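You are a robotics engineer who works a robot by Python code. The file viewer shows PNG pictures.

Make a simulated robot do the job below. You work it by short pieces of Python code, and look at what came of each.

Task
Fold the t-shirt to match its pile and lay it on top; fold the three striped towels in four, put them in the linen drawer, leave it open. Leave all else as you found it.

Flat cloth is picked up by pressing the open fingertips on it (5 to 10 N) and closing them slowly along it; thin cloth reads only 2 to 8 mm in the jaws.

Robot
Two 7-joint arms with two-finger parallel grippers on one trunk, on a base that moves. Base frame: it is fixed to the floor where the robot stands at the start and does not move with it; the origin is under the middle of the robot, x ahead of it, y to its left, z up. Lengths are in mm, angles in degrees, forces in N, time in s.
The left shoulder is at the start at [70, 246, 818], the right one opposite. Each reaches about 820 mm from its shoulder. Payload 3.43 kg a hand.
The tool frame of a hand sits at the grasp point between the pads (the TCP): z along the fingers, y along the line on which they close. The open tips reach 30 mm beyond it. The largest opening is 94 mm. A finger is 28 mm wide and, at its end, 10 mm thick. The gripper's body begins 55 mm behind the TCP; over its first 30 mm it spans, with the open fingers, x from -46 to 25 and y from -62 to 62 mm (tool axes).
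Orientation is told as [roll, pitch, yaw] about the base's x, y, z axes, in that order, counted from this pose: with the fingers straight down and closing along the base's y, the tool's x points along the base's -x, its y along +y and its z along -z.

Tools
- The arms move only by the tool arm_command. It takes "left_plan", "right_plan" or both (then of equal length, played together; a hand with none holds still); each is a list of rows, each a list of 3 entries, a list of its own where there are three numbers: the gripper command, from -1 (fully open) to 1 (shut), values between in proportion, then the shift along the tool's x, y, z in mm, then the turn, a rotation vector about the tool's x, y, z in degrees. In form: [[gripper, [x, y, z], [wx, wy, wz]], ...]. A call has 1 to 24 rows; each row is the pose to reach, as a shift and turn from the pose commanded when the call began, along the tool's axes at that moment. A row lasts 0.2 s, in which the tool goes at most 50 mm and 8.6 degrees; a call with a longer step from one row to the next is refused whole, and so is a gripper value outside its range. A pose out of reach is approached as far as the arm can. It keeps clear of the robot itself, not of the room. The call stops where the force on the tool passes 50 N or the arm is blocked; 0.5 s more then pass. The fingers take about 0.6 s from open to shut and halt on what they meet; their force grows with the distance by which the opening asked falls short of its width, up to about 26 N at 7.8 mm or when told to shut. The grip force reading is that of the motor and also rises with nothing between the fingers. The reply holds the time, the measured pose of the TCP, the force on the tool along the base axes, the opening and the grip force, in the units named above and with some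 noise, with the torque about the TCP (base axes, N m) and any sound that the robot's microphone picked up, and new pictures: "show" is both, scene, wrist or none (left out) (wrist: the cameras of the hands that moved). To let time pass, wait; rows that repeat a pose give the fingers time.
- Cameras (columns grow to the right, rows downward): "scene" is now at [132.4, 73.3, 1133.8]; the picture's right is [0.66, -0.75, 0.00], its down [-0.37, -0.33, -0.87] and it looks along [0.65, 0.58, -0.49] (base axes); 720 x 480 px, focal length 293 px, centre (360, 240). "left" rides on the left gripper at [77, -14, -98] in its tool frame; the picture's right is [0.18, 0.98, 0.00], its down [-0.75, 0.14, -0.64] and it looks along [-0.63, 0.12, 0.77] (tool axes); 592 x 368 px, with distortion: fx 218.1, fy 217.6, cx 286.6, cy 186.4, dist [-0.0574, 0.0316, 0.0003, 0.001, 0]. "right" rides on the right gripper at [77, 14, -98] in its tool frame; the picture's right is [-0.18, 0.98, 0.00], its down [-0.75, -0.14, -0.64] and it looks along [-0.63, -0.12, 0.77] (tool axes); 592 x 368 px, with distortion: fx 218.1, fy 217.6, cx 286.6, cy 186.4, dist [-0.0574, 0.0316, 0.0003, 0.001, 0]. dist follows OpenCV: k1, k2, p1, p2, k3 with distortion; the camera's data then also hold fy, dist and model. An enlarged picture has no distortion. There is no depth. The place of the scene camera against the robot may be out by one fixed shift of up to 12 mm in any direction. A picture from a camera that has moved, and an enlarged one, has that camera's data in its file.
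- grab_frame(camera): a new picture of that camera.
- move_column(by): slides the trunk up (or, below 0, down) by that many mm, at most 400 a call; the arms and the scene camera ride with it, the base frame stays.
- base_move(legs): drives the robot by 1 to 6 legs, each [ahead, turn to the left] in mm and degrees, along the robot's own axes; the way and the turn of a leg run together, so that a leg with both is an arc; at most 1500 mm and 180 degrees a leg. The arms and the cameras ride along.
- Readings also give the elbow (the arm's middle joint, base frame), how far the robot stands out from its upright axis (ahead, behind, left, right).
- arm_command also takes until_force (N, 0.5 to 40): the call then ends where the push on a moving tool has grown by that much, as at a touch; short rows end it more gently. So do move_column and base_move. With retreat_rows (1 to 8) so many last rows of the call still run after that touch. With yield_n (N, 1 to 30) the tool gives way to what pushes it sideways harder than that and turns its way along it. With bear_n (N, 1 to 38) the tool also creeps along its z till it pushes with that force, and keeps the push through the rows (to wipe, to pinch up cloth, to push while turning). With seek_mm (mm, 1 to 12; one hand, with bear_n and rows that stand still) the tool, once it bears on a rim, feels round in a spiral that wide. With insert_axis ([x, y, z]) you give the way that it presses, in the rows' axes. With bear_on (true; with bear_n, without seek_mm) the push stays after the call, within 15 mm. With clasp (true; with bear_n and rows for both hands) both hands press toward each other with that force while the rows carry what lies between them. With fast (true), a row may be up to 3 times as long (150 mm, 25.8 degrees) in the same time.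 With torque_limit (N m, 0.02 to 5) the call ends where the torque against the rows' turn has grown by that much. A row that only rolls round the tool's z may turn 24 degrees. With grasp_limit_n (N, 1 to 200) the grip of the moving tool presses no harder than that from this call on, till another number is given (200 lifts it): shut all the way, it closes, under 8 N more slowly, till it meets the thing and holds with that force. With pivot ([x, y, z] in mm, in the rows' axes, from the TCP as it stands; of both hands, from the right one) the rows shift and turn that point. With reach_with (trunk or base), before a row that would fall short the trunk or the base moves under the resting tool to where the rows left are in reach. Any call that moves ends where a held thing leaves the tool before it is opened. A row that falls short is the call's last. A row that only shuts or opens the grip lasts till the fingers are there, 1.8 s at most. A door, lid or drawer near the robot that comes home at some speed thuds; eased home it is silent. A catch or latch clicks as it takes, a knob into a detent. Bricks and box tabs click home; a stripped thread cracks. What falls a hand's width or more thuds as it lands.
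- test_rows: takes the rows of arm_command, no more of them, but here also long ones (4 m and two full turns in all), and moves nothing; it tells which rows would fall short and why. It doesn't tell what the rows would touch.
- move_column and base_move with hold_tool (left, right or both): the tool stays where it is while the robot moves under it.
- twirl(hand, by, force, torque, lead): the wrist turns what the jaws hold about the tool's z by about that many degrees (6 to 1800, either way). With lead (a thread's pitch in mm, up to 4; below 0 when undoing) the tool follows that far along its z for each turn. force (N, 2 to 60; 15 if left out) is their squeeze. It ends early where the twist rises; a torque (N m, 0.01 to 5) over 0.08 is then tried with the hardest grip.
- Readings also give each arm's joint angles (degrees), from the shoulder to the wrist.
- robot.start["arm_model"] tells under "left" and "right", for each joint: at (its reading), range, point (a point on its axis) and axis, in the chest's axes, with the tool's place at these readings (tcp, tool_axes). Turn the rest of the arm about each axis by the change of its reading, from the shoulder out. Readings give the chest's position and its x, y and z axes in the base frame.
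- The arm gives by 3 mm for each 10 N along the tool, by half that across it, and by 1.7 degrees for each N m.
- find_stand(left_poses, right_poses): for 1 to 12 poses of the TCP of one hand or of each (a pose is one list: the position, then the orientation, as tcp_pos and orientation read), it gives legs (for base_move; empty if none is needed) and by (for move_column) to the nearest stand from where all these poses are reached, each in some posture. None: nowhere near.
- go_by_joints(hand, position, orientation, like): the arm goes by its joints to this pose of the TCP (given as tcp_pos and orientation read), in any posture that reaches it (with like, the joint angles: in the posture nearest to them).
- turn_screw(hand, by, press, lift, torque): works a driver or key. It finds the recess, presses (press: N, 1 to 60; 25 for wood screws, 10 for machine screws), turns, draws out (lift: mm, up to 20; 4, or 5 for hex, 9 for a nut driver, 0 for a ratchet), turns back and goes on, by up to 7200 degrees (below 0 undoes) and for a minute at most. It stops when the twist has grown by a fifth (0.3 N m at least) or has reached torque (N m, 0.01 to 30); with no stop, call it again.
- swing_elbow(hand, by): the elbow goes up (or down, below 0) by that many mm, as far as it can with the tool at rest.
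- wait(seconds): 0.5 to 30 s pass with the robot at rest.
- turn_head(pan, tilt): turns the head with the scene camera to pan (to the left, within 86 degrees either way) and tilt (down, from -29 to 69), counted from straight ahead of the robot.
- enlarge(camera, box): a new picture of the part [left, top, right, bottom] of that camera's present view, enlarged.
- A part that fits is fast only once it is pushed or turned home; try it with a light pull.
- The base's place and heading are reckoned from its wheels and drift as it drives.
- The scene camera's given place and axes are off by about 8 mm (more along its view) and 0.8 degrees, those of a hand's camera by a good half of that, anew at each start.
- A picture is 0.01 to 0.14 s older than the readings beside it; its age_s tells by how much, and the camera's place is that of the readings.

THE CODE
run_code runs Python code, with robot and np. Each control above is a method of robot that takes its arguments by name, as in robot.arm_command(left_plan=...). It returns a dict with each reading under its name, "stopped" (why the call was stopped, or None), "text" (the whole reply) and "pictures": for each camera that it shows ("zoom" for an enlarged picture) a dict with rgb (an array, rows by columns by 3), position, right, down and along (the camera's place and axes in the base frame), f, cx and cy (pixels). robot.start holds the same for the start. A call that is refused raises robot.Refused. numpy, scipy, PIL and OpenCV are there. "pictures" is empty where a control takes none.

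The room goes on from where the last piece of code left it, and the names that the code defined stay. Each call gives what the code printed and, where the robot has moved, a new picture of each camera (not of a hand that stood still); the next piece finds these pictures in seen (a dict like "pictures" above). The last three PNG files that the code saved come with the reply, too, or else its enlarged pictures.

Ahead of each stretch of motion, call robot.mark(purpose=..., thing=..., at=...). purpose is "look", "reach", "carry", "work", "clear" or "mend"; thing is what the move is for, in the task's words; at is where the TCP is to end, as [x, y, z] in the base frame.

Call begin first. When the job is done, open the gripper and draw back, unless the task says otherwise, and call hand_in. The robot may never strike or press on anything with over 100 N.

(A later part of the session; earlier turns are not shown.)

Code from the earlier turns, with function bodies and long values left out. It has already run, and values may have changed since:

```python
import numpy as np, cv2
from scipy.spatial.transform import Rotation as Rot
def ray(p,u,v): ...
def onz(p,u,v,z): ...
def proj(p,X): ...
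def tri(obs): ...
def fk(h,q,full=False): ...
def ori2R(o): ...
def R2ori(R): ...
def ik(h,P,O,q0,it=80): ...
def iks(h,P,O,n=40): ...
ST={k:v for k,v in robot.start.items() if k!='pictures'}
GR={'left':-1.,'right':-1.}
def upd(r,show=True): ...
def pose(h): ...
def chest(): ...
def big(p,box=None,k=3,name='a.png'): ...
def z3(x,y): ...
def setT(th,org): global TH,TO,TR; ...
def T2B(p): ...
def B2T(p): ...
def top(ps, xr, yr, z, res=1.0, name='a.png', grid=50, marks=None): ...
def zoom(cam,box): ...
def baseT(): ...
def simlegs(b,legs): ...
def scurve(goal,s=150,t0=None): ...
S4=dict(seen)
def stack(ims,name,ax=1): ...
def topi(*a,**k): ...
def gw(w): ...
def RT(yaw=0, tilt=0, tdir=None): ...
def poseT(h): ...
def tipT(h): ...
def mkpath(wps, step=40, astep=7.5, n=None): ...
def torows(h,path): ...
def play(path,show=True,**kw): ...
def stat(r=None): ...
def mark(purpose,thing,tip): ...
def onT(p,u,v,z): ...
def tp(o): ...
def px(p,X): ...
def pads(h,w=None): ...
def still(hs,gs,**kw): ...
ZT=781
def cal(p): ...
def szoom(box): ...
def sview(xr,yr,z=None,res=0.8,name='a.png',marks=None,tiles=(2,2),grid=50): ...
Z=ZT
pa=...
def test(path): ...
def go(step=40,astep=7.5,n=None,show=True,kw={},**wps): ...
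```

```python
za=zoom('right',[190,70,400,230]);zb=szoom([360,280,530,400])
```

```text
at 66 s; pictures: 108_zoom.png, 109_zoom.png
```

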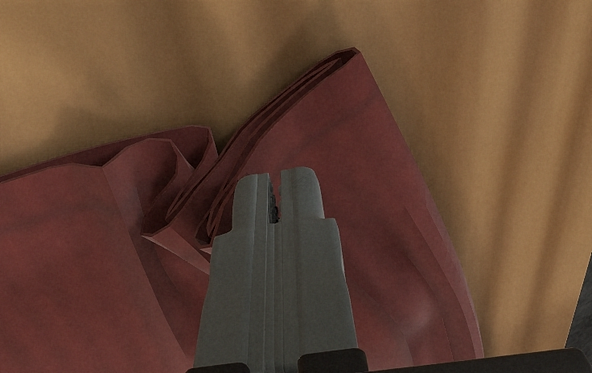

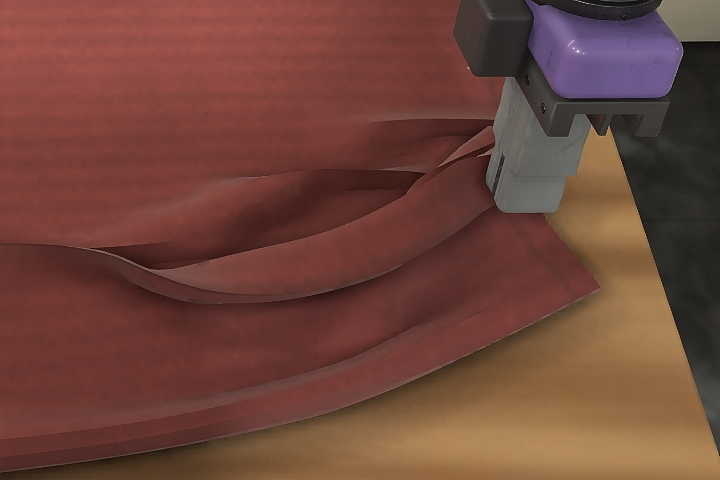

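```python
mark('mend','t-shirt: slide the hem corner back',[886,-667,Z+8])
r=go(right=[([995,-676,Z+24],RT(106,18,196)),([993,-676,Z+10],)],step=20,show=False)
r=still(['right'],[GR['right']]*3,bear_n=3);stat(r)
z0=tipT('right')[2]
r=go(right=[([884,-667,z0],RT(90,18,180))],step=14,kw=dict(bear_n=3))
r=go(right=[([890,-668,Z+40],),([930,-700,Z+80],)],step=25)
ps=sview((800,1400),(-760,60),res=0.65)
```

```text
t=68.3 stop: None base [ 650.5 -426.9   -0.3] chest z 1118
  l tip [1100.2 -237.9  809. ] ori [  0.1   0.1 -26.8] F [ 0.4 -1.   0.1] w 59.5 gf 0.0 q [104  49  59 114 -66 -80  58] el [ 929.   22. 1156.]
  r tip [ 991.7 -675.9  789. ] ori [ 18.1   0.  105.8] F [1.4 0.5 1.3] w 1.9 gf 0.1 q [  91   63   67  122  -57 -102  -16] el [ 876. -917. 1110.]
   ["right joints allow a turn about the tool's z of: [280.0, -160.0]"]
t=70.7 stop: None base [ 650.6 -427.    -0.3] chest z 1118
  l tip [1100.2 -237.8  808.9] ori [  0.1   0.1 -26.8] F [ 0.4 -0.8 -0.1] w 59.5 gf 0.1 q [104  49  59 114 -66 -80  58] el [ 929.   22. 1155.]
  r tip [ 884.5 -667.7  789.5] ori [17.9  0.1 90.1] F [1.4 0.6 0.4] w 1.9 gf 0.1 q [ 92  78  60 142 -66 -97   3] el [ 805. -949. 1107.]
   ["right joints allow a turn about the tool's z of: [170.0, -170.0]"]
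t=72.3 stop: None base [ 650.5 -426.9   -0.3] chest z 1118
  l tip [1100.2 -237.9  809. ] ori [  0.1   0.1 -26.8] F [ 0.5 -1.1  0.1] w 59.5 gf 0.1 q [104  49  59 114 -66 -80  58] el [ 929.   22. 1155.]
  r tip [ 929.7 -700.1  860.6] ori [17.9  0.  90.1] F [-0.2  0.9 -1. ] w 1.9 gf 0.0 q [ 105   83   65  138  -45 -112    1] el [ 785. -955. 1122.]
   ["right joints allow a turn about the tool's z of: [170.0, -170.0]"]
at 72 s; pictures: scene, right, a.png
```

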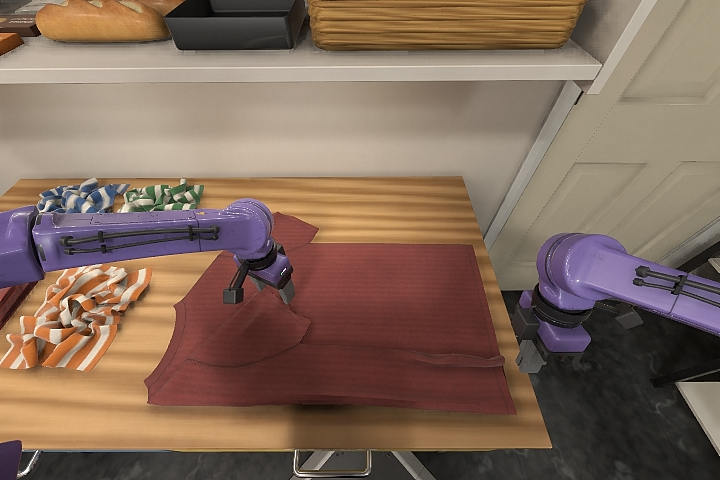

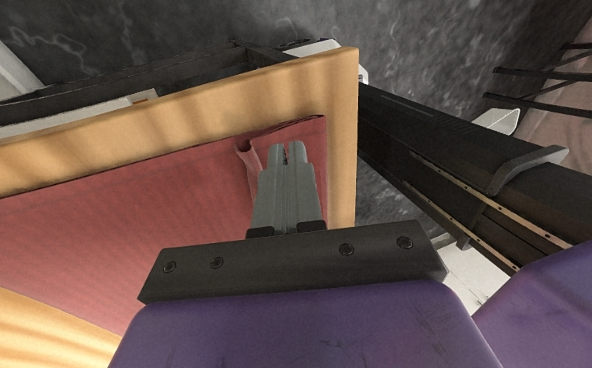

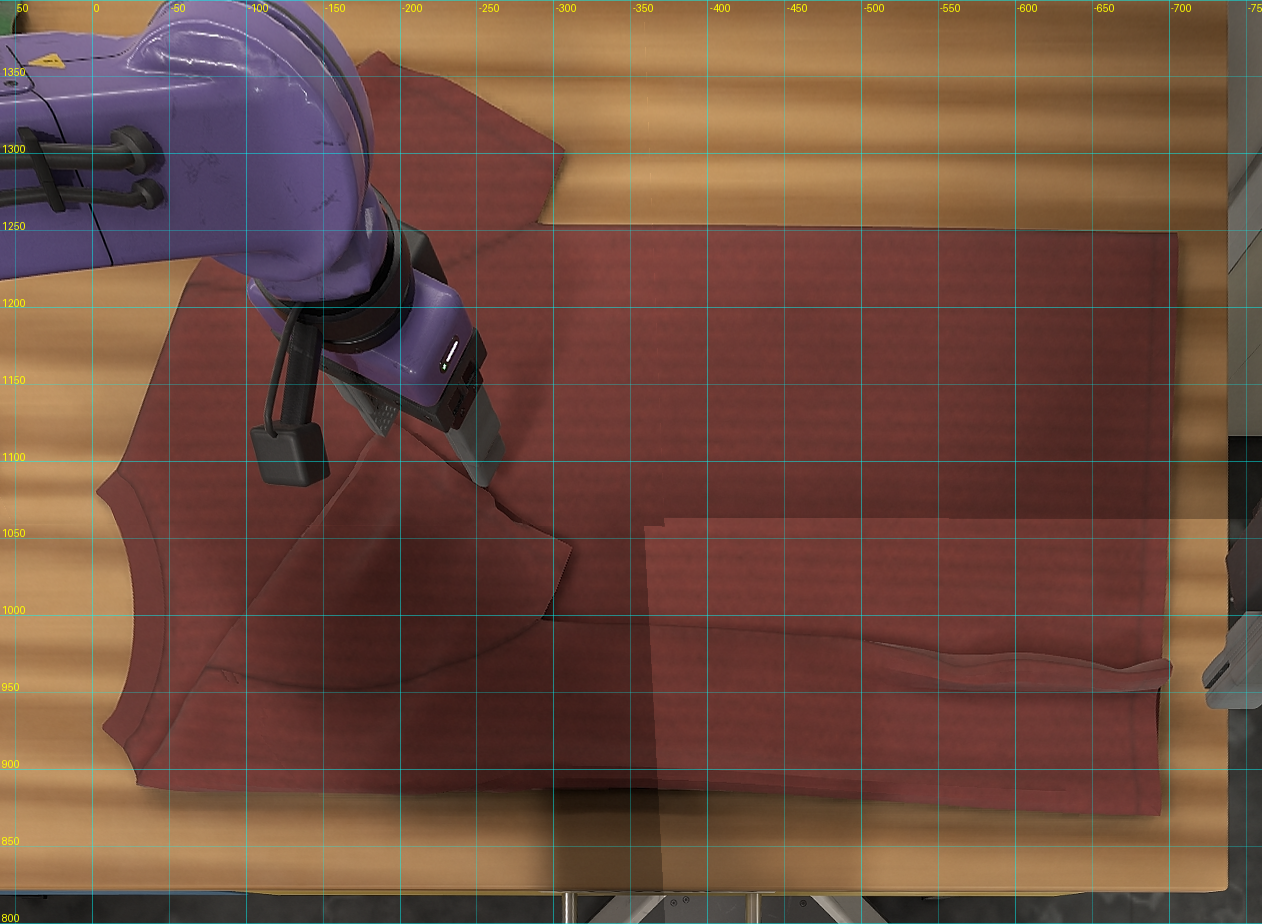

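```python
mark('reach','t-shirt: far sleeve and hem corner',[1326,-231,Z+22])
r=go(left=[([1130,-236,Z+45],RT(-45)),([1180,-235,Z+55],RT(-70)),([1280,-232,Z+45],RT(-108),gw(40)),([1326,-231,Z+22],RT(-118))],
     right=[([930,-675,Z+14],RT(90,8,180)),([1000,-675,Z+13],RT(90)),([1130,-683,Z+35],RT(90),gw(40)),([1234,-688,Z+22],)],step=30)
stack([topi([robot.grab_frame(camera='left')['pictures']['left']],(1200,1420),(-360,-100),ZT+3,0.4,marks=pads('left')),topi([robot.grab_frame(camera='right')['pictures']['right']],(1120,1340),(-780,-520),ZT+3,0.4,marks=pads('right'))],'a.png')
```

```text
t=75.9 stop: None base [ 650.5 -426.9   -0.3] chest z 1118
  l tip [1325.8 -232.   803. ] ori [  -0.3   -0.2 -118. ] F [ 0.1 -0.5  0. ] w 41.5 gf 0.1 q [ 84  12  80  33 -55 -95 -69] el [1008. -145. 1083.]
  r tip [1233.5 -687.3  804. ] ori [-0.1 -0.3 90. ] F [0.2 0.4 0.2] w 40.6 gf 0.1 q [ 91  43  73  78 -60 -88 -30] el [ 952. -848. 1114.]
   ["left joints allow a turn about the tool's z of: [100.0, -250.0]", "right joints allow a turn about the tool's z of: [270.0, -150.0]"]
at 76 s; pictures: scene, right, left, a.png
```

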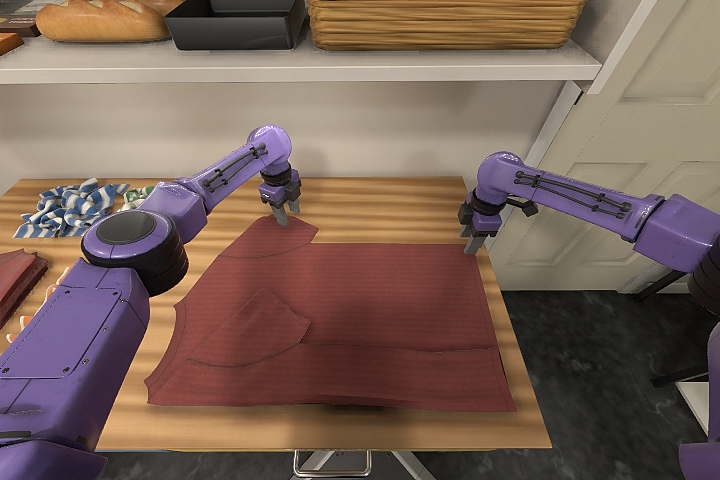

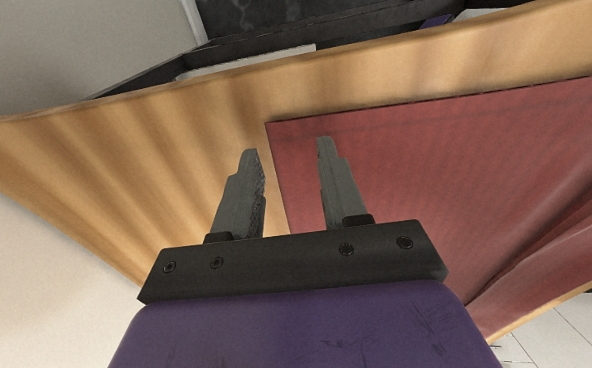

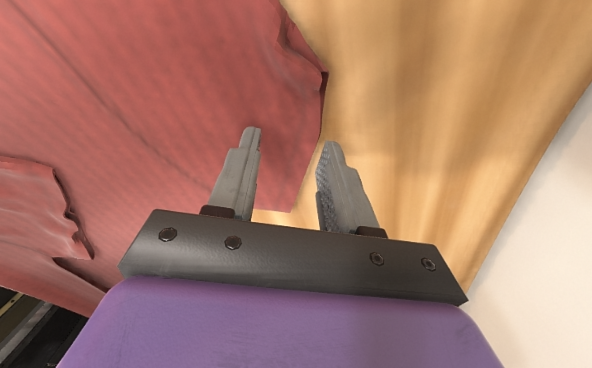

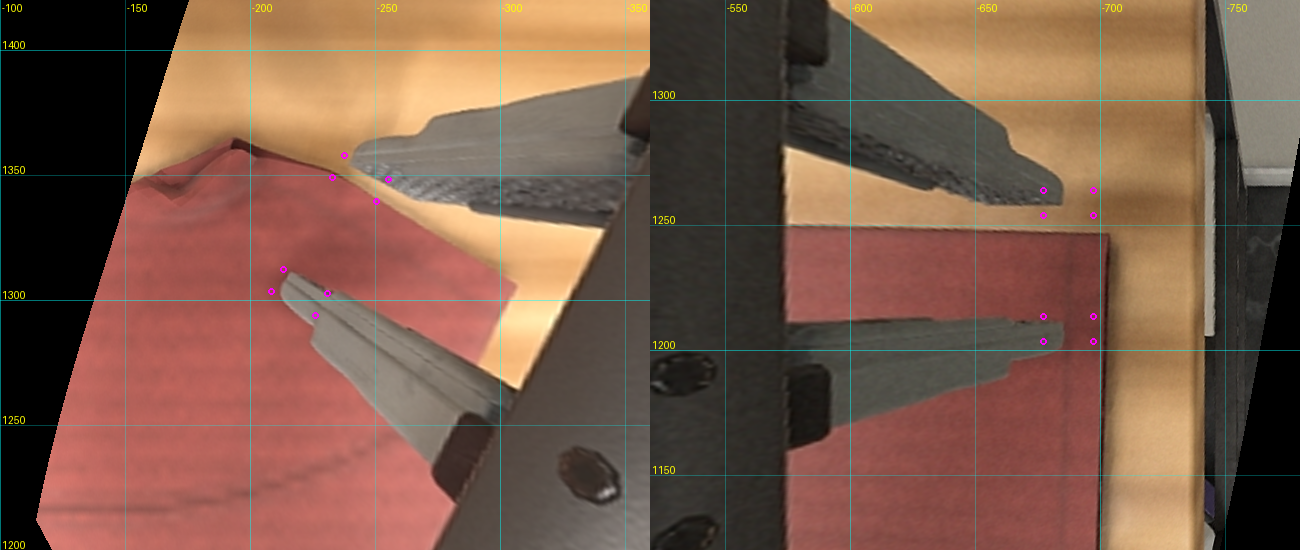

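```python
mark('work','t-shirt: pinch far sleeve and hem corner',[1331,-235,Z+2])
r=upd(robot.move_column(by=-60,hold_tool='both'),False)
r=go(left=[([1331,-235,Z+4],RT(-118,1.5,152))],right=[([1234,-688,Z+4],RT(90,1.5,180))],step=12,show=False)
r=still(['left','right'],[gw(40)]*3,bear_n=7);stat(r)
Pl=robot.grab_frame(camera='left')['pictures']['left'];Pr=robot.grab_frame(camera='right')['pictures']['right']
stack([topi([Pl],(1200,1420),(-360,-100),ZT+3,0.4,marks=pads('left')),topi([Pr],(1120,1340),(-780,-520),ZT+3,0.4,marks=pads('right'))],'a.png')
```

```text
t=79.4 stop: None base [ 650.7 -426.9   -0.3] chest z 1056
  l tip [1330.4 -235.1  781.3] ori [  -1.3    0.1 -117.9] F [ 1.7 -0.6  9. ] w 41.2 gf 0.2 q [  87    9   81   28  -52 -102  -68] el [1011. -161. 1037.]
  r tip [1233.  -688.   781.9] ori [ 1.7  0.3 90. ] F [ 1.4 -0.   7.3] w 40.3 gf 0.0 q [ 96  42  72  78 -54 -95 -28] el [ 954. -845. 1070.]
   ["left joints allow a turn about the tool's z of: [100.0, -250.0]", "right joints allow a turn about the tool's z of: [260.0, -150.0]"]
at 79 s; pictures: scene, right, left, a.png
```

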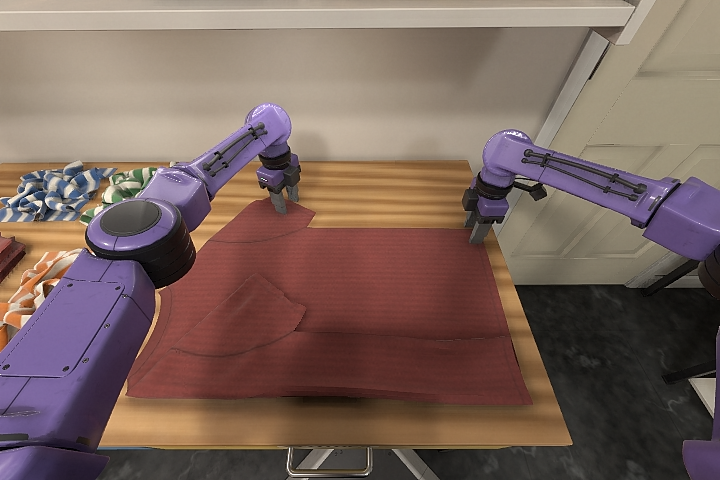

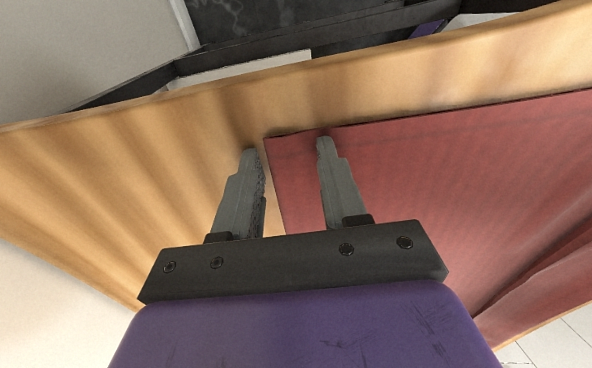

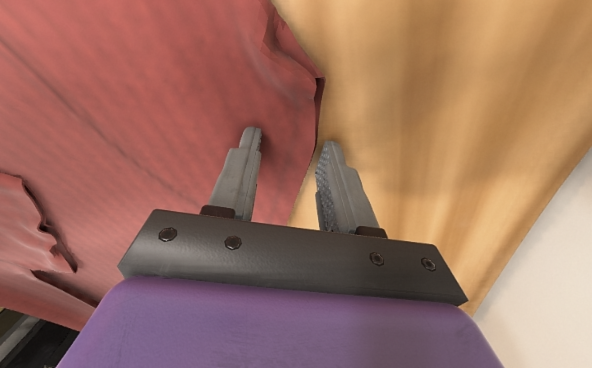

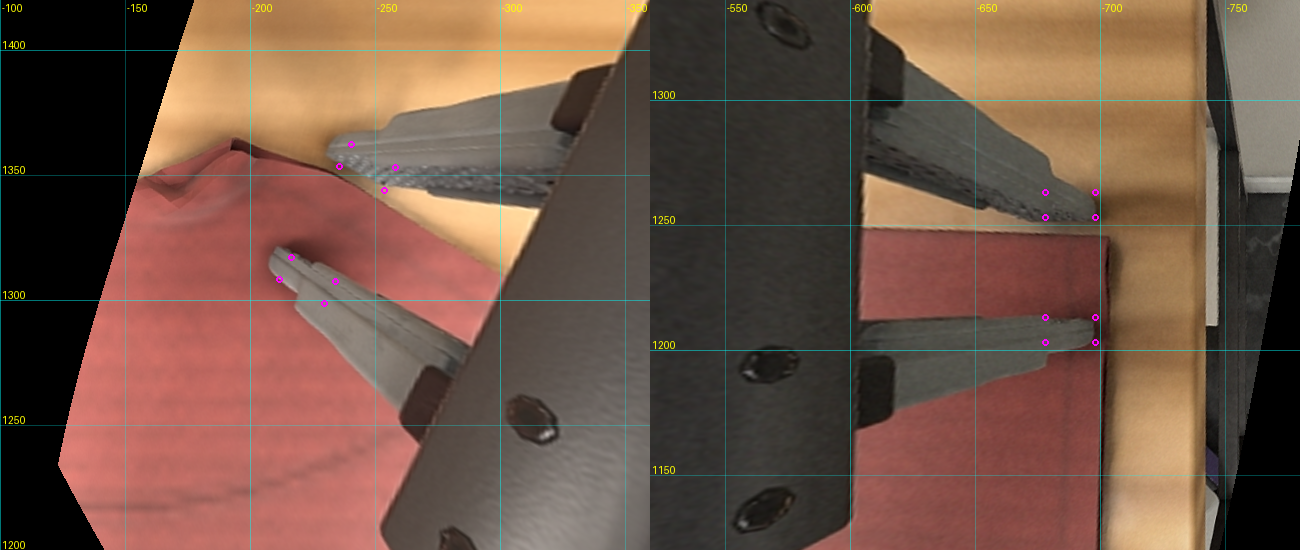

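```python
def pinch(sides,w0,bear=7):
    # sides: {hand: +1/-1/0}: the finger (tool y sign) that stays put
    ws=list(np.linspace(w0,14,max(2,int(round((w0-14)/7)))+1)[1:])+[0]
    plans={h+'_plan':[[gw(w),[0,float(s*(w0-max(w,4))/2),0],[0,0,0]] for w in ws]+[[1.,[0,float(s*(w0-4)/2),0],[0,0,0]]] for h,s in sides.items()}
    r=robot.arm_command(**plans,bear_n=bear);upd(r,False)
    for h in sides: GR[h]=1.
    stat(r);return r
r=pinch(dict(left=-1,right=1),40)
za=zoom('left',[200,60,400,190]);zb=zoom('right',[200,80,380,200])
```

```text
t=81.2 stop: None base [ 650.7 -426.9   -0.3] chest z 1056
  l tip [1314.8 -227.1  781.9] ori [  -1.2    0.2 -118.2] F [ 1.4 -1.9  7.2] w 4.7 gf 2.3 q [  89   18   79   43  -52 -100  -63] el [1007. -118. 1045.]
  r tip [1215.4 -687.7  782.5] ori [ 1.6  0.2 89.9] F [2.2 0.3 5.9] w 6.5 gf 7.9 q [ 97  46  71  84 -54 -94 -25] el [ 943. -858. 1074.]
   ["left joints allow a turn about the tool's z of: [110.0, -250.0]", "right joints allow a turn about the tool's z of: [270.0, -150.0]"]
at 81 s; pictures: scene, right, left, 136_zoom.png, 137_zoom.png
```

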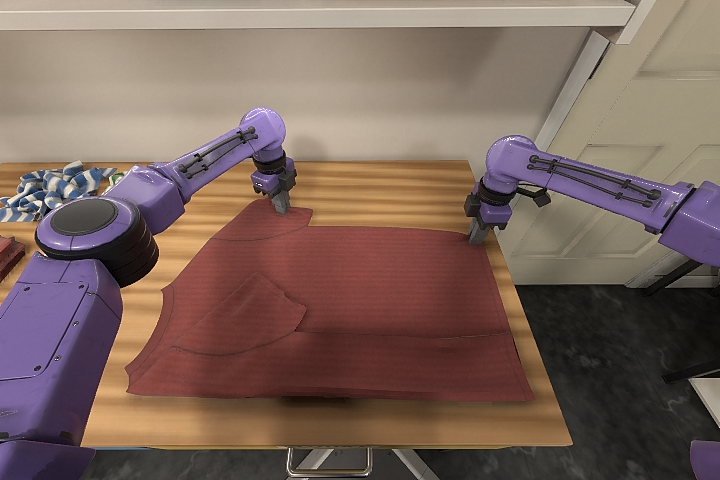

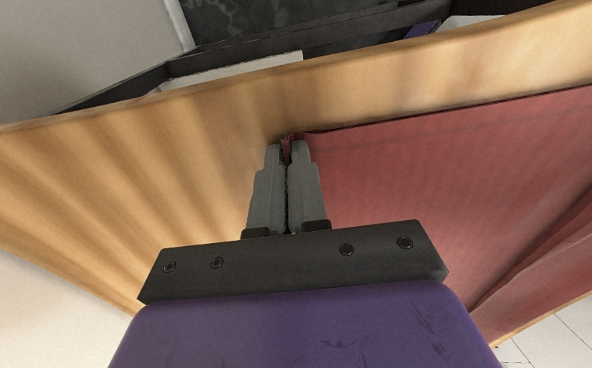

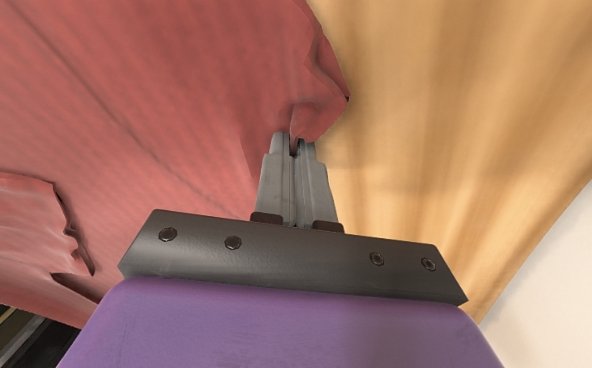

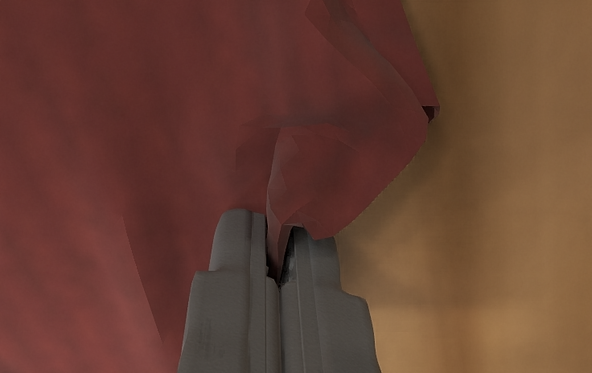

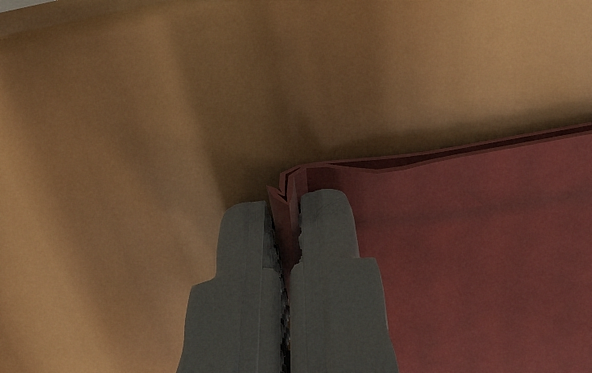

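```python
ps=sview((800,1400),(-760,60),res=0.65)
```

```text
at 81 s; pictures: a.png
```

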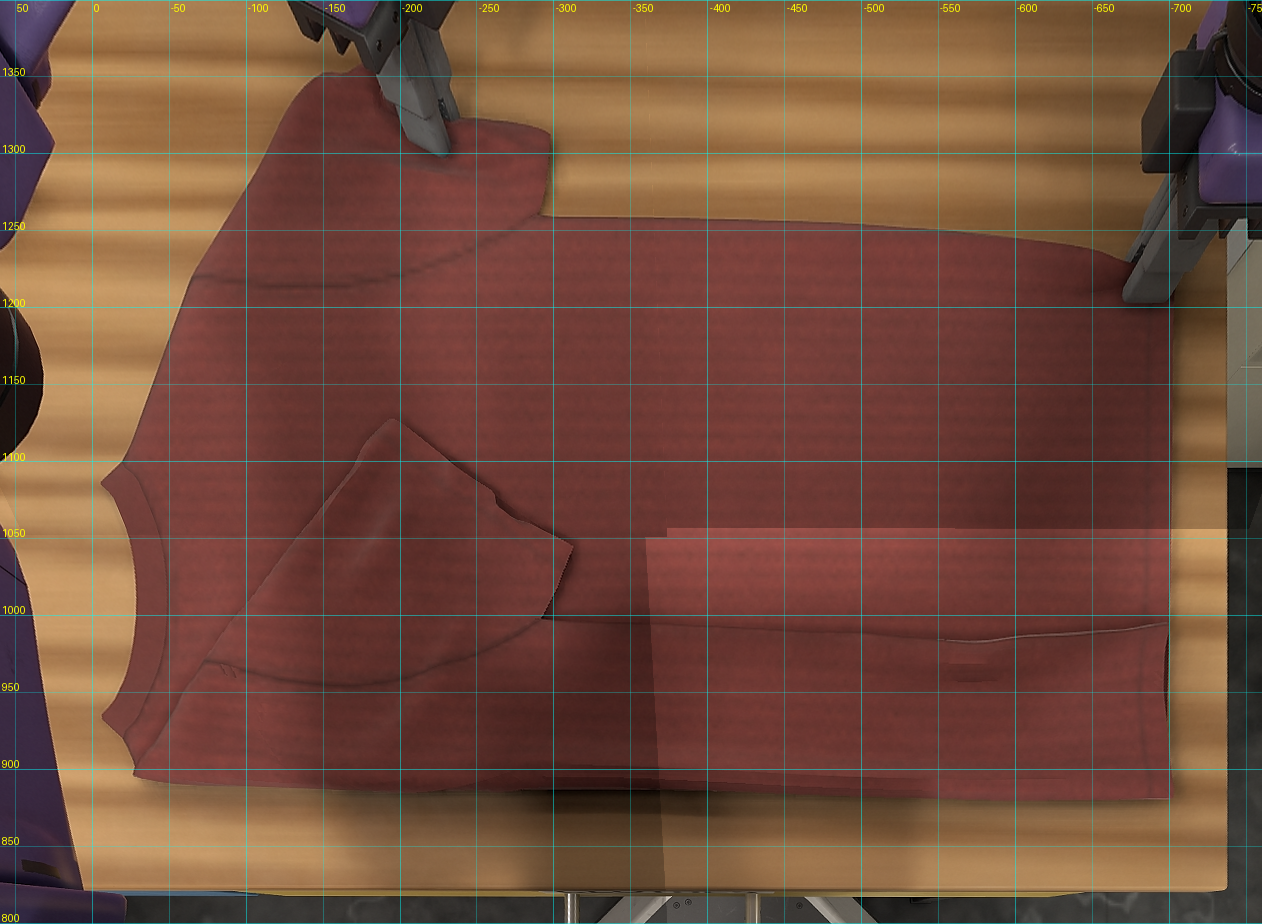

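```python
print('shelf',tp([(cal(S4['scene']),542,24),(ps[0],627,26)]))
mark('work','t-shirt: fold the far side in',[1008,-226,Z+26])
r=go(left=[([1308,-227,Z+18],RT(-116,2,0)),([1257,-227,Z+99],RT(-104,16,0)),([1158,-227,Z+138],RT(-90,28,0)),([1065,-227,Z+93],RT(-74,38,10)),([1024,-227,Z+50],RT(-66,43,18)),([1010,-227,Z+24],RT(-62,45,22))],
     right=[([1212,-688,Z+10],),([1194,-688,Z+42],RT(90,12,0)),([1151,-688,Z+58],RT(90,26,0)),([1112,-688,Z+42],RT(90,40,0)),([1099,-688,Z+29],RT(90,47,0)),([1094,-688,Z+20],RT(90,50,0))],step=20)
ps=sview((800,1400),(-760,60),res=0.65)
```

```text
shelf (array([1211.8, -737.3, 1203.4]), [0.8, 0.8])
21 rows: left hand would fall short: row 16, 17, 18, 19, 20, 21 (row 16: joint 4 at its end (1 is at the shoulder); short by 23.0 mm and 4.0 degrees; the last pose is in reach with the trunk moved by 100.0 mm; with reach_with the robot looks for a place from which the rows are in reach)
right hand would fall short: row 18, 19, 20, 21 (row 18: joint 4 at its end (1 is at the shoulder); short by 5.0 mm and 1.0 degrees; the last pose is in reach with the trunk moved by 50.0 mm; with reach_with the robot looks for a place from which the rows are in reach)
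Traceback (most recent call last):
  File "code38", line 3, in <module>
    r=go(left=[([1308,-227,Z+18],RT(-116,2,0)),([1257,-227,Z+99],RT(-104,16,0)),([1158,-227,Z+138],RT(-90,28,0)),([1065,-227,Z+93],RT(-74,38,10)),([1024,-227,Z+50],RT(-66,43,18)),([1010,-227,Z+24],RT(-62,45,22))],
  File "code30", line 8, in go
    assert test(pa),'not in reach'
           ~~~~^^^^
AssertionError: not in reach
at 81 s; pictures: scene
```

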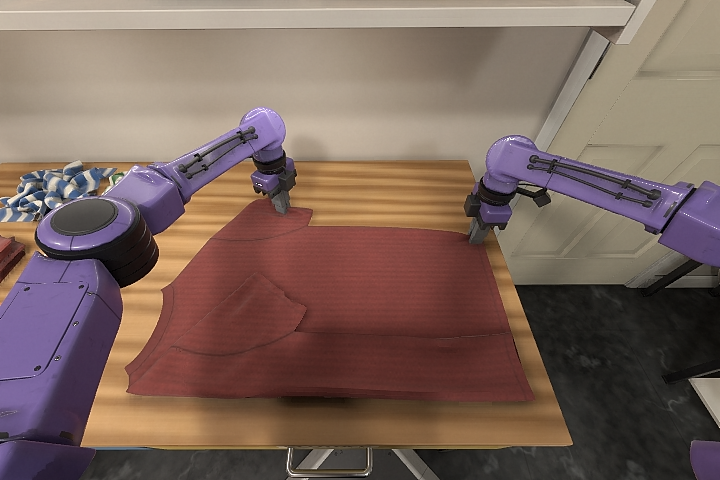

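```python
def virt(path,b,cz):
    b0=baseT();Rv=Rot.from_euler('z',b0[2]-b[2],degrees=True).as_matrix();dz=ST['chest position'][2]-cz
    return {h:[(Rv@(P-np.array([b[0],b[1],0]))+np.array([b0[0],b0[1],dz]),Rv@M,g) for P,M,g in path[h]] for h in path}
def wp(l): return [(np.array(t,float)-30*M[:,2],M,1.) for t,M in l]
def vtest(b,cz,pre=True,**l):
    pa=virt({h:wp(v) for h,v in l.items()},b,cz)
    if pre:
        c,C=chest();cT=B2T(c);Rb=Rot.from_euler('z',baseT()[2],degrees=True).as_matrix()
        for h in pa: pa[h]=[(cT+Rb@np.array([450,(300 if h=='left' else -300),-180]),pa[h][0][1],1.)]+pa[h]
    r=robot.test_rows(**{h+'_plan':torows(h,pa[h]) for h in pa})
    return r['text']
def halffold(t0=15,t1=30,yl=0,yr=0):
    ys=[-690,-600,-480,-355,-230,-110,-25];zs=[2,100,220,320,220,105,25];L=[];R=[]
    for i,(y,z) in enumerate(zip(ys,zs)):
        f=i/6
        L.append(([1133,y,Z+z],RT(yl,t0+(25-t0)*min(1,2*f) if f<=.5 else 25*(2-2*f),0)))
        R.append(([902,y,Z+z],RT(yr,t1*f,90)))
    return dict(left=L,right=R)
for b in[(560,-427,-10),(590,-427,-15),(560,-427,-20),(600,-427,0),(560,-380,-20)]:
    for cz in(1118,1200):
        print(b,cz,vtest(b,cz,**halffold(25,40))[:420].replace('\n',' | '))
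```

```text
(560, -427, -10) 1118 left hand would fall short: row 2 (row 2: the arm would meet the robot's body; short by 26.0 mm and 0.0 degrees; another posture of the arm reaches the last pose; with reach_with the robot looks for a place from which the rows are in reach) | right hand would fall short: row 7, 8 (row 7: joint 2 at its end (1 is at the shoulder); short by 31.0 mm and 1.0 degrees; no clear posture reaches the last pose from here; with r
(560, -427, -10) 1200 left hand would fall short: row 2, 3 (row 2: joint 2 at its end (1 is at the shoulder); short by 48.0 mm and 0.0 degrees; another posture of the arm reaches the last pose; with reach_with the robot looks for a place from which the rows are in reach) | right hand would fall short: row 7, 8 (row 7: the arm would meet the robot's body; short by 49.0 mm and 2.0 degrees; no clear posture reaches the last pose from here; wit
(590, -427, -15) 1118 right hand would fall short: row 7, 8 (row 7: joint 2 at its end (1 is at the shoulder); short by 72.0 mm and 3.0 degrees; no clear posture reaches the last pose from here; with reach_with the robot looks for a place from which the rows are in reach)
(590, -427, -15) 1200 left hand would fall short: row 2 (row 2: the arm would meet the robot's body; short by 8.0 mm and 0.0 degrees; another posture of the arm reaches the last pose; with reach_with the robot looks for a place from which the rows are in reach) | right hand would fall short: row 7, 8 (row 7: the arm would meet the robot's body; short by 90.0 mm and 4.0 degrees; no clear posture reaches the last pose from here; with reach_wi
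(560, -427, -20) 1118 right hand would fall short: row 7, 8 (row 7: joint 2 at its end (1 is at the shoulder); short by 124.0 mm and 6.0 degrees; no clear posture reaches the last pose from here; with reach_with the robot looks for a place from which the rows are in reach)
(560, -427, -20) 1200 right hand would fall short: row 7, 8 (row 7: the arm would meet the robot's body; short by 134.0 mm and 5.0 degrees; no clear posture reaches the last pose from here; with reach_with the robot looks for a place from which the rows are in reach)
(600, -427, 0) 1118 left hand would fall short: row 2, 3 (row 2: joint 2 at its end (1 is at the shoulder); short by 70.0 mm and 0.0 degrees; another posture of the arm reaches the last pose; with reach_with the robot looks for a place from which the rows are in reach) | right hand would fall short: row 3, 4, 5, 8 (row 3: joint 4 at its end (1 is at the shoulder); short by 105.0 mm and 6.0 degrees; no clear posture reaches the last pose f
(600, -427, 0) 1200 left hand would fall short: row 2, 3 (row 2: the arm would meet the robot's body; short by 89.0 mm and 0.0 degrees; another posture of the arm reaches the last pose; with reach_with the robot looks for a place from which the rows are in reach) | right hand would fall short: row 8 (row 8: the arm would meet the robot's body; short by 84.0 mm and 5.0 degrees; no clear posture reaches the last pose from here; with reach_w
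(560, -380, -20) 1118 left hand would fall short: row 2 (row 2: the arm would meet the robot's body; short by 13.0 mm and 0.0 degrees; another posture of the arm reaches the last pose; with reach_with the robot looks for a place from which the rows are in reach) | right hand would fall short: row 7, 8 (row 7: the arm would meet the robot's body; short by 48.0 mm and 2.0 degrees; no clear posture reaches the last pose from here; with reach_w
(560, -380, -20) 1200 left hand would fall short: row 2 (row 2: joint 2 at its end (1 is at the shoulder); short by 37.0 mm and 0.0 degrees; another posture of the arm reaches the last pose; with reach_with the robot looks for a place from which the rows are in reach) | right hand would fall short: row 7, 8 (row 7: the arm would meet the robot's body; short by 52.0 mm and 2.0 degrees; no clear posture reaches the last pose from here; with r
at 81 s; pictures: scene
```

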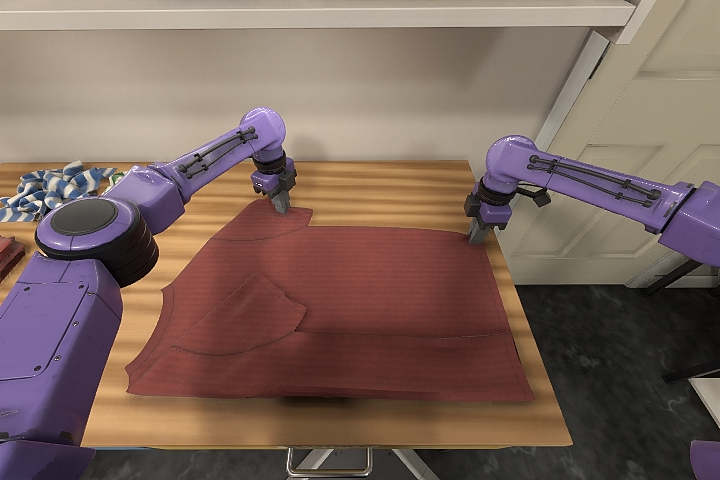

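```python
def hf(t0=20,t1=35,ya=-355,za=320):
    L=[([1133,-690,Z+2],RT(0,t0,0)),([1133,-540,Z+160],RT(0,t0+10,0)),([1133,ya,Z+za],RT(0,35,0)),([1133,-190,Z+180],RT(0,20,0)),([1133,-25,Z+25],RT(0,0,0))]
    R=[([902,-690,Z+2],RT(0,0,0)),([902,-540,Z+160],RT(0,0,0)),([902,ya,Z+za],RT(0,15,90)),([902,-190,Z+180],RT(0,t1,90)),([902,-25,Z+25],RT(0,t1,90))]
    return L,R
L,R=hf()
for cz in(1118,1220):
  for x in(520,570):
    for h in(-15,-25,-35):
        print('A',(x,h),cz,vtest((x,-427,h),cz,left=L[:3],right=R[:3])[:200].replace('\n',' | '))
    for h in(5,15,25):
        print('B',(x,h),cz,vtest((x,-427,h),cz,left=L[2:],right=R[2:])[:200].replace('\n',' | '))
```

```text
A (520, -15) 1118 left hand would fall short: row 2 (row 2: the arm would meet the robot's body; short by 26.0 mm and 0.0 degrees; another posture of the arm reaches the last pose; with reach_with the robot looks for a
A (520, -25) 1118 every row is in reach
A (520, -35) 1118 right hand would fall short: row 4 (row 4: the arm would meet the robot's body; short by 36.0 mm and 2.0 degrees; no clear posture reaches the last pose from here; with reach_with the robot looks for 
B (520, 5) 1118 right hand would fall short: row 4 (row 4: the arm would meet the robot's body; short by 41.0 mm and 0.0 degrees; no clear posture reaches the last pose from here; it does with the tool turned by [29.
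B (520, 15) 1118 left hand would fall short: row 4 (row 4: the arm is stretched; short by 12.0 mm and 1.0 degrees; the last pose is in reach with the trunk moved by -100.0 mm; with reach_with the robot looks for a pla
B (520, 25) 1118 left hand would fall short: row 4 (row 4: the arm is stretched; short by 99.0 mm and 10.0 degrees; no clear posture reaches the last pose from here; it does with the base 100.0 mm ahead and 0.0 to the
A (570, -15) 1118 every row is in reach
A (570, -25) 1118 every row is in reach
A (570, -35) 1118 every row is in reach
B (570, 5) 1118 right hand would fall short: row 4 (row 4: the arm would meet the robot's body; short by 30.0 mm and 0.0 degrees; no clear posture reaches the last pose from here; it does with the tool turned by [29.
B (570, 15) 1118 every row is in reach
B (570, 25) 1118 left hand would fall short: row 4 (row 4: the arm is stretched; short by 6.0 mm and 0.0 degrees; the last pose is in reach with the trunk moved by -50.0 mm; with reach_with the robot looks for a place
A (520, -15) 1220 left hand would fall short: row 2, 3 (row 2: the arm is stretched; short by 57.0 mm and 0.0 degrees; another posture of the arm reaches the last pose; with reach_with the robot looks for a place from 
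A (520, -25) 1220 left hand would fall short: row 2 (row 2: the arm is stretched; short by 9.0 mm and 0.0 degrees; another posture of the arm reaches the last pose; with reach_with the robot looks for a place from whic
A (520, -35) 1220 every row is in reach
B (520, 5) 1220 right hand would fall short: row 4 (row 4: the arm would meet the robot's body; short by 64.0 mm and 0.0 degrees; no clear posture reaches the last pose from here; with reach_with the robot looks for 
B (520, 15) 1220 left hand would fall short: row 4 (row 4: the arm is stretched; short by 44.0 mm and 4.0 degrees; the last pose is in reach with the trunk moved by -200.0 mm; with reach_with the robot looks for a pla
B (520, 25) 1220 left hand would fall short: row 4 (row 4: the arm is stretched; short by 124.0 mm and 12.0 degrees; no clear posture reaches the last pose from here; it does with the base 100.0 mm ahead and 0.0 to th
A (570, -15) 1220 left hand would fall short: row 2 (row 2: the arm would meet the robot's body; short by 30.0 mm and 0.0 degrees; another posture of the arm reaches the last pose; with reach_with the robot looks for a
A (570, -25) 1220 every row is in reach
A (570, -35) 1220 every row is in reach
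B (570, 5) 1220 right hand would fall short: row 4 (row 4: the arm would meet the robot's body; short by 61.0 mm and 0.0 degrees; no clear posture reaches the last pose from here; with reach_with the robot looks for 
B (570, 15) 1220 every row is in reach
B (570, 25) 1220 left hand would fall short: row 4 (row 4: the arm is stretched; short by 41.0 mm and 4.0 degrees; the last pose is in reach with the trunk moved by -150.0 mm; with reach_with the robot looks for a pla
at 81 s; pictures: scene
```

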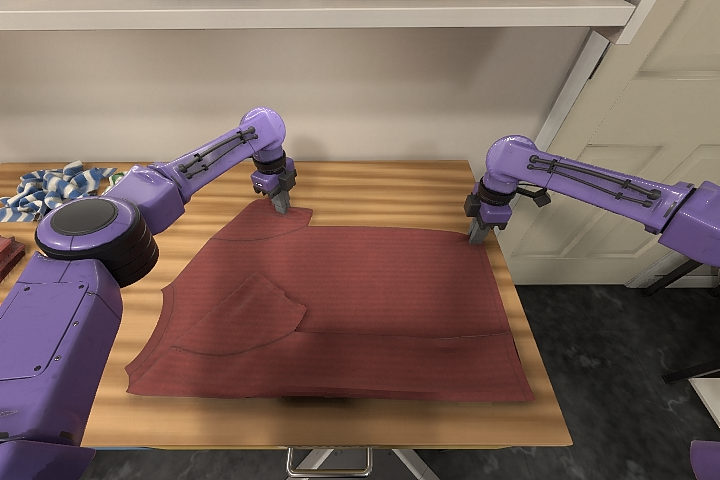

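```python
L2=[([1065,-227,Z+93],RT(-74,38,10)),([1024,-227,Z+50],RT(-66,43,18)),([1010,-227,Z+24],RT(-62,45,22))]
R2=[([1112,-688,Z+42],RT(90,40,0)),([1099,-688,Z+29],RT(90,47,0)),([1094,-688,Z+20],RT(90,50,0))]
t=vtest((570,-427,0),1056,left=L2,right=R2);print(t)
assert 'every row' in t
r=go(left=[([1308,-227,Z+18],RT(-116,2,0)),([1257,-227,Z+99],RT(-104,16,0)),([1158,-227,Z+138],RT(-90,28,0))],
     right=[([1212,-688,Z+10],),([1194,-688,Z+42],RT(90,12,0)),([1151,-688,Z+58],RT(90,26,0))],step=20)
assert ST['left_width']>1.5 and ST['right_width']>1.5
r=upd(robot.base_move(legs=[[-80,0]],hold_tool='both'),False)
r=go(left=L2,right=R2,step=20)
ps=sview((800,1400),(-760,60),res=0.65)
```

```text
every row is in reach
t=84.5 stop: None base [ 650.5 -426.9   -0.3] chest z 1059
  l tip [1158.2 -226.8  916.3] ori [ 27.8   0.  -89.8] F [ 0.4 -2.  -0.3] w 3.4 gf 25.3 q [115  60  73 125 -76 -89   4] el [ 879.   58. 1123.]
  r tip [1150.3 -688.5  835.6] ori [-25.7  -0.1  90.1] F [-0.1 -0.3  1. ] w 4.7 gf 25.9 q [105  72  69 127 -89 -80  -8] el [ 835. -938. 1080.]
   ["left joints allow a turn about the tool's z of: [170.0, -170.0]", "right joints allow a turn about the tool's z of: [180.0, -160.0]"]
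t=89.6 stop: None base [ 569.7 -423.     0.1] chest z 1059
  l tip [1009.9 -227.8  805.4] ori [ 44.9  -4.4 -64. ] F [ 1.5 -3.4 -0.4] w 3.4 gf 26.5 q [ 103   49   56  141 -108 -110   73] el [ 848.   25. 1091.]
  r tip [1093.9 -688.3  800.9] ori [-49.9   0.1  90. ] F [ 0.1 -0.9  1.9] w 4.7 gf 26.2 q [  93   76   64  133 -141  -65   12] el [ 738. -945. 1050.]
   ["left joints allow a turn about the tool's z of: [260.0, -100.0]", "right joints allow a turn about the tool's z of: [160.0, -250.0]"]
at 90 s; pictures: scene, right, left, a.png
```

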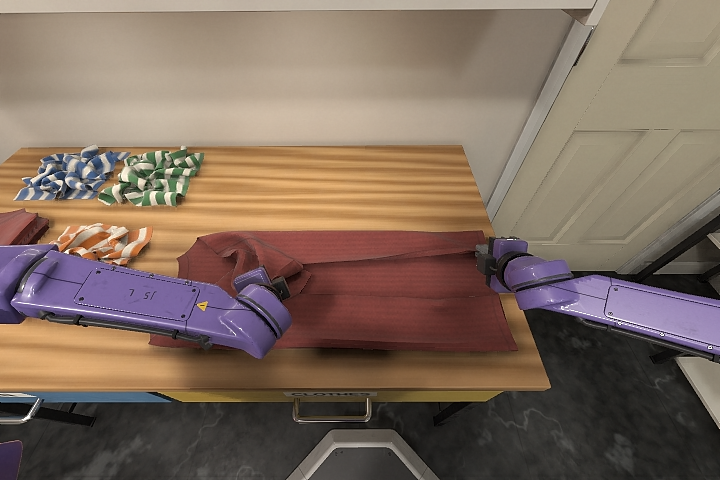

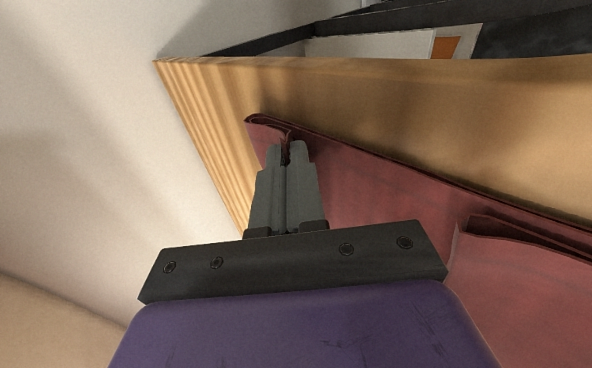

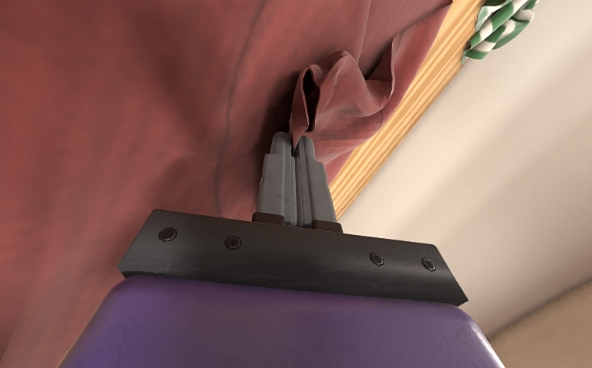

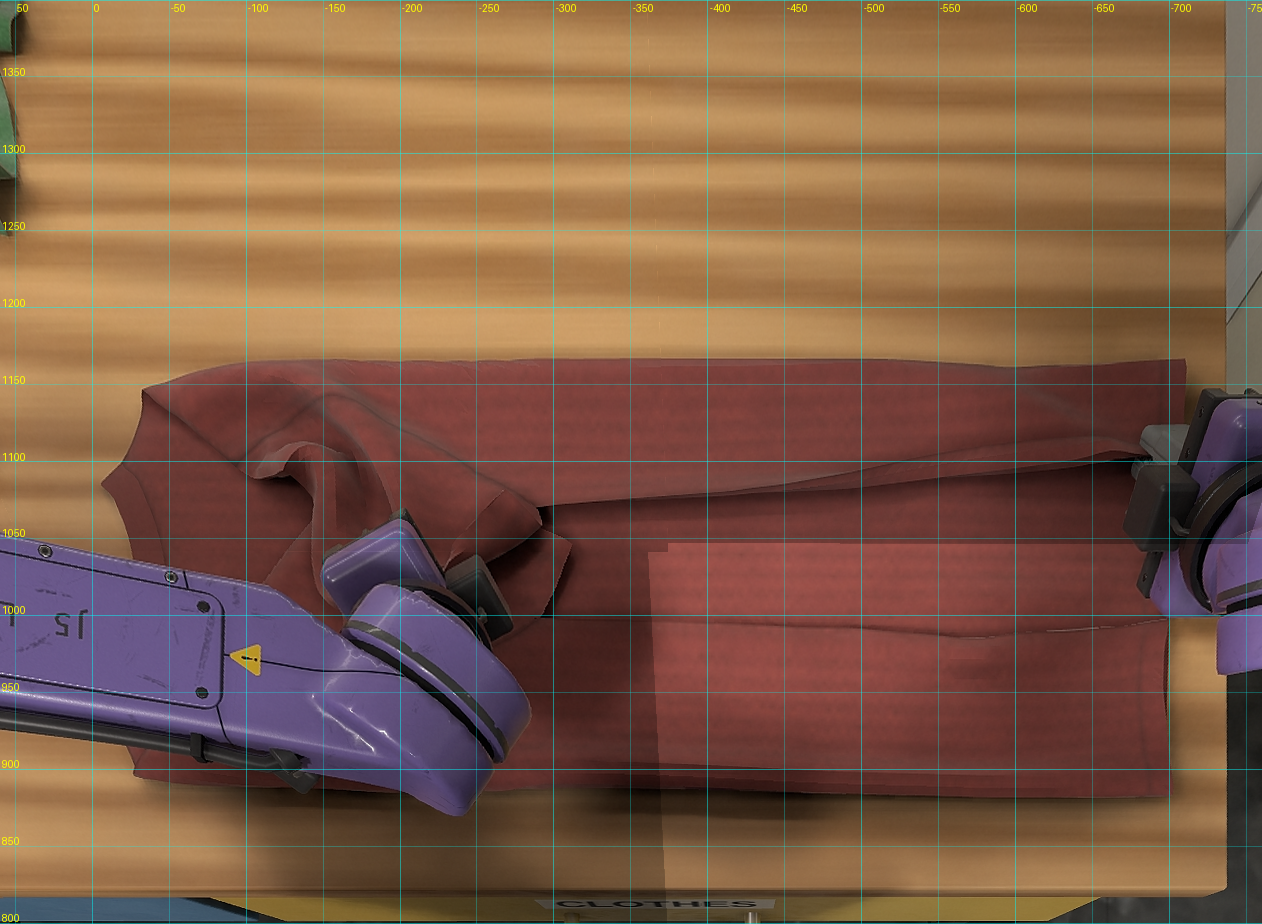

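```python
r=go(left=[([994,-230,Z+22],RT(-62,40,22))],right=[([1084,-688,Z+19],)],step=10,show=False)
mark('clear','t-shirt',[950,-250,Z+90])
r=still(['left','right'],[gw(20)])
r=go(left=[([965,-240,Z+30],RT(-62,32,22)),([950,-240,Z+90],RT(-50,15,22))],right=[([1050,-688,Z+26],RT(90,45,0)),([1020,-690,Z+80],RT(70,25,0))],step=20)
ps=sview((800,1400),(-760,60),res=0.65)
```

```text
6 rows: left hand would fall short: row 2, 3 (row 2: joint 4 at its end (1 is at the shoulder); short by 14.0 mm and 4.0 degrees; another posture of the arm reaches the last pose; with reach_with the robot looks for a place from which the rows are in reach)
Traceback (most recent call last):
  File "code42", line 4, in <module>
    r=go(left=[([965,-240,Z+30],RT(-62,32,22)),([950,-240,Z+90],RT(-50,15,22))],right=[([1050,-688,Z+26],RT(90,45,0)),([1020,-690,Z+80],RT(70,25,0))],step=20)
  File "code30", line 8, in go
    assert test(pa),'not in reach'
           ~~~~^^^^
AssertionError: not in reach
at 92 s; pictures: scene, right, left
```

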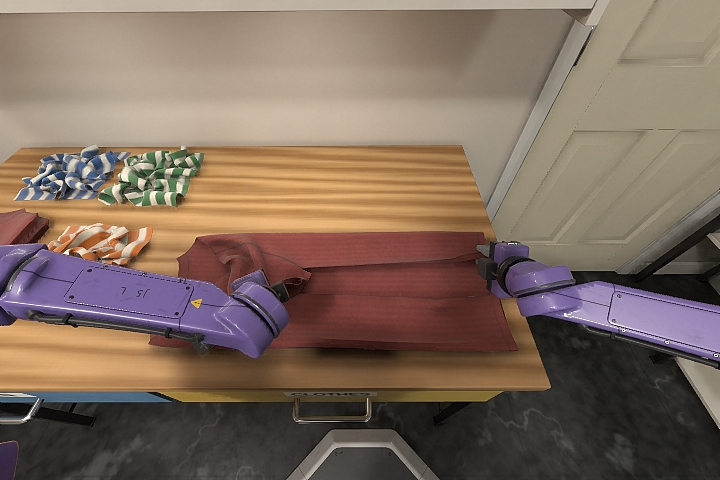

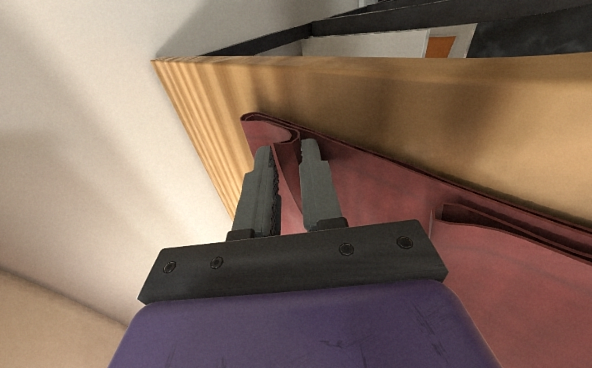

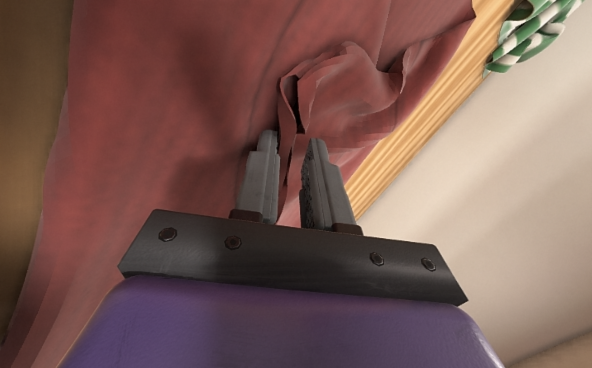

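```python
r=go(left=[([965,-240,Z+30],RT(-62,22,22)),([950,-230,Z+90],RT(-50,5,22))],right=[([1050,-688,Z+26],RT(90,45,0)),([1020,-690,Z+80],RT(70,25,0))],step=20)
ps=sview((800,1400),(-760,60),res=0.65)
```

```text
t=94.0 stop: None base [ 569.7 -423.     0.1] chest z 1059
  l tip [ 949.7 -230.5  871.4] ori [  4.7  -1.5 -50. ] F [-0.8 -1.2  0.2] w 20.5 gf 0.2 q [ 117   62   69  135  -53 -101   51] el [ 789.   65. 1122.]
  r tip [1019.4 -690.6  861.3] ori [-24.   -8.3  71.6] F [-0.2 -0.6  0.7] w 19.5 gf 0.0 q [108  80  72 137 -84 -88  16] el [ 716. -952. 1074.]
   ["left joints allow a turn about the tool's z of: [260.0, -180.0]", "right joints allow a turn about the tool's z of: [150.0, -180.0]"]
at 94 s; pictures: scene, right, left, a.png
```

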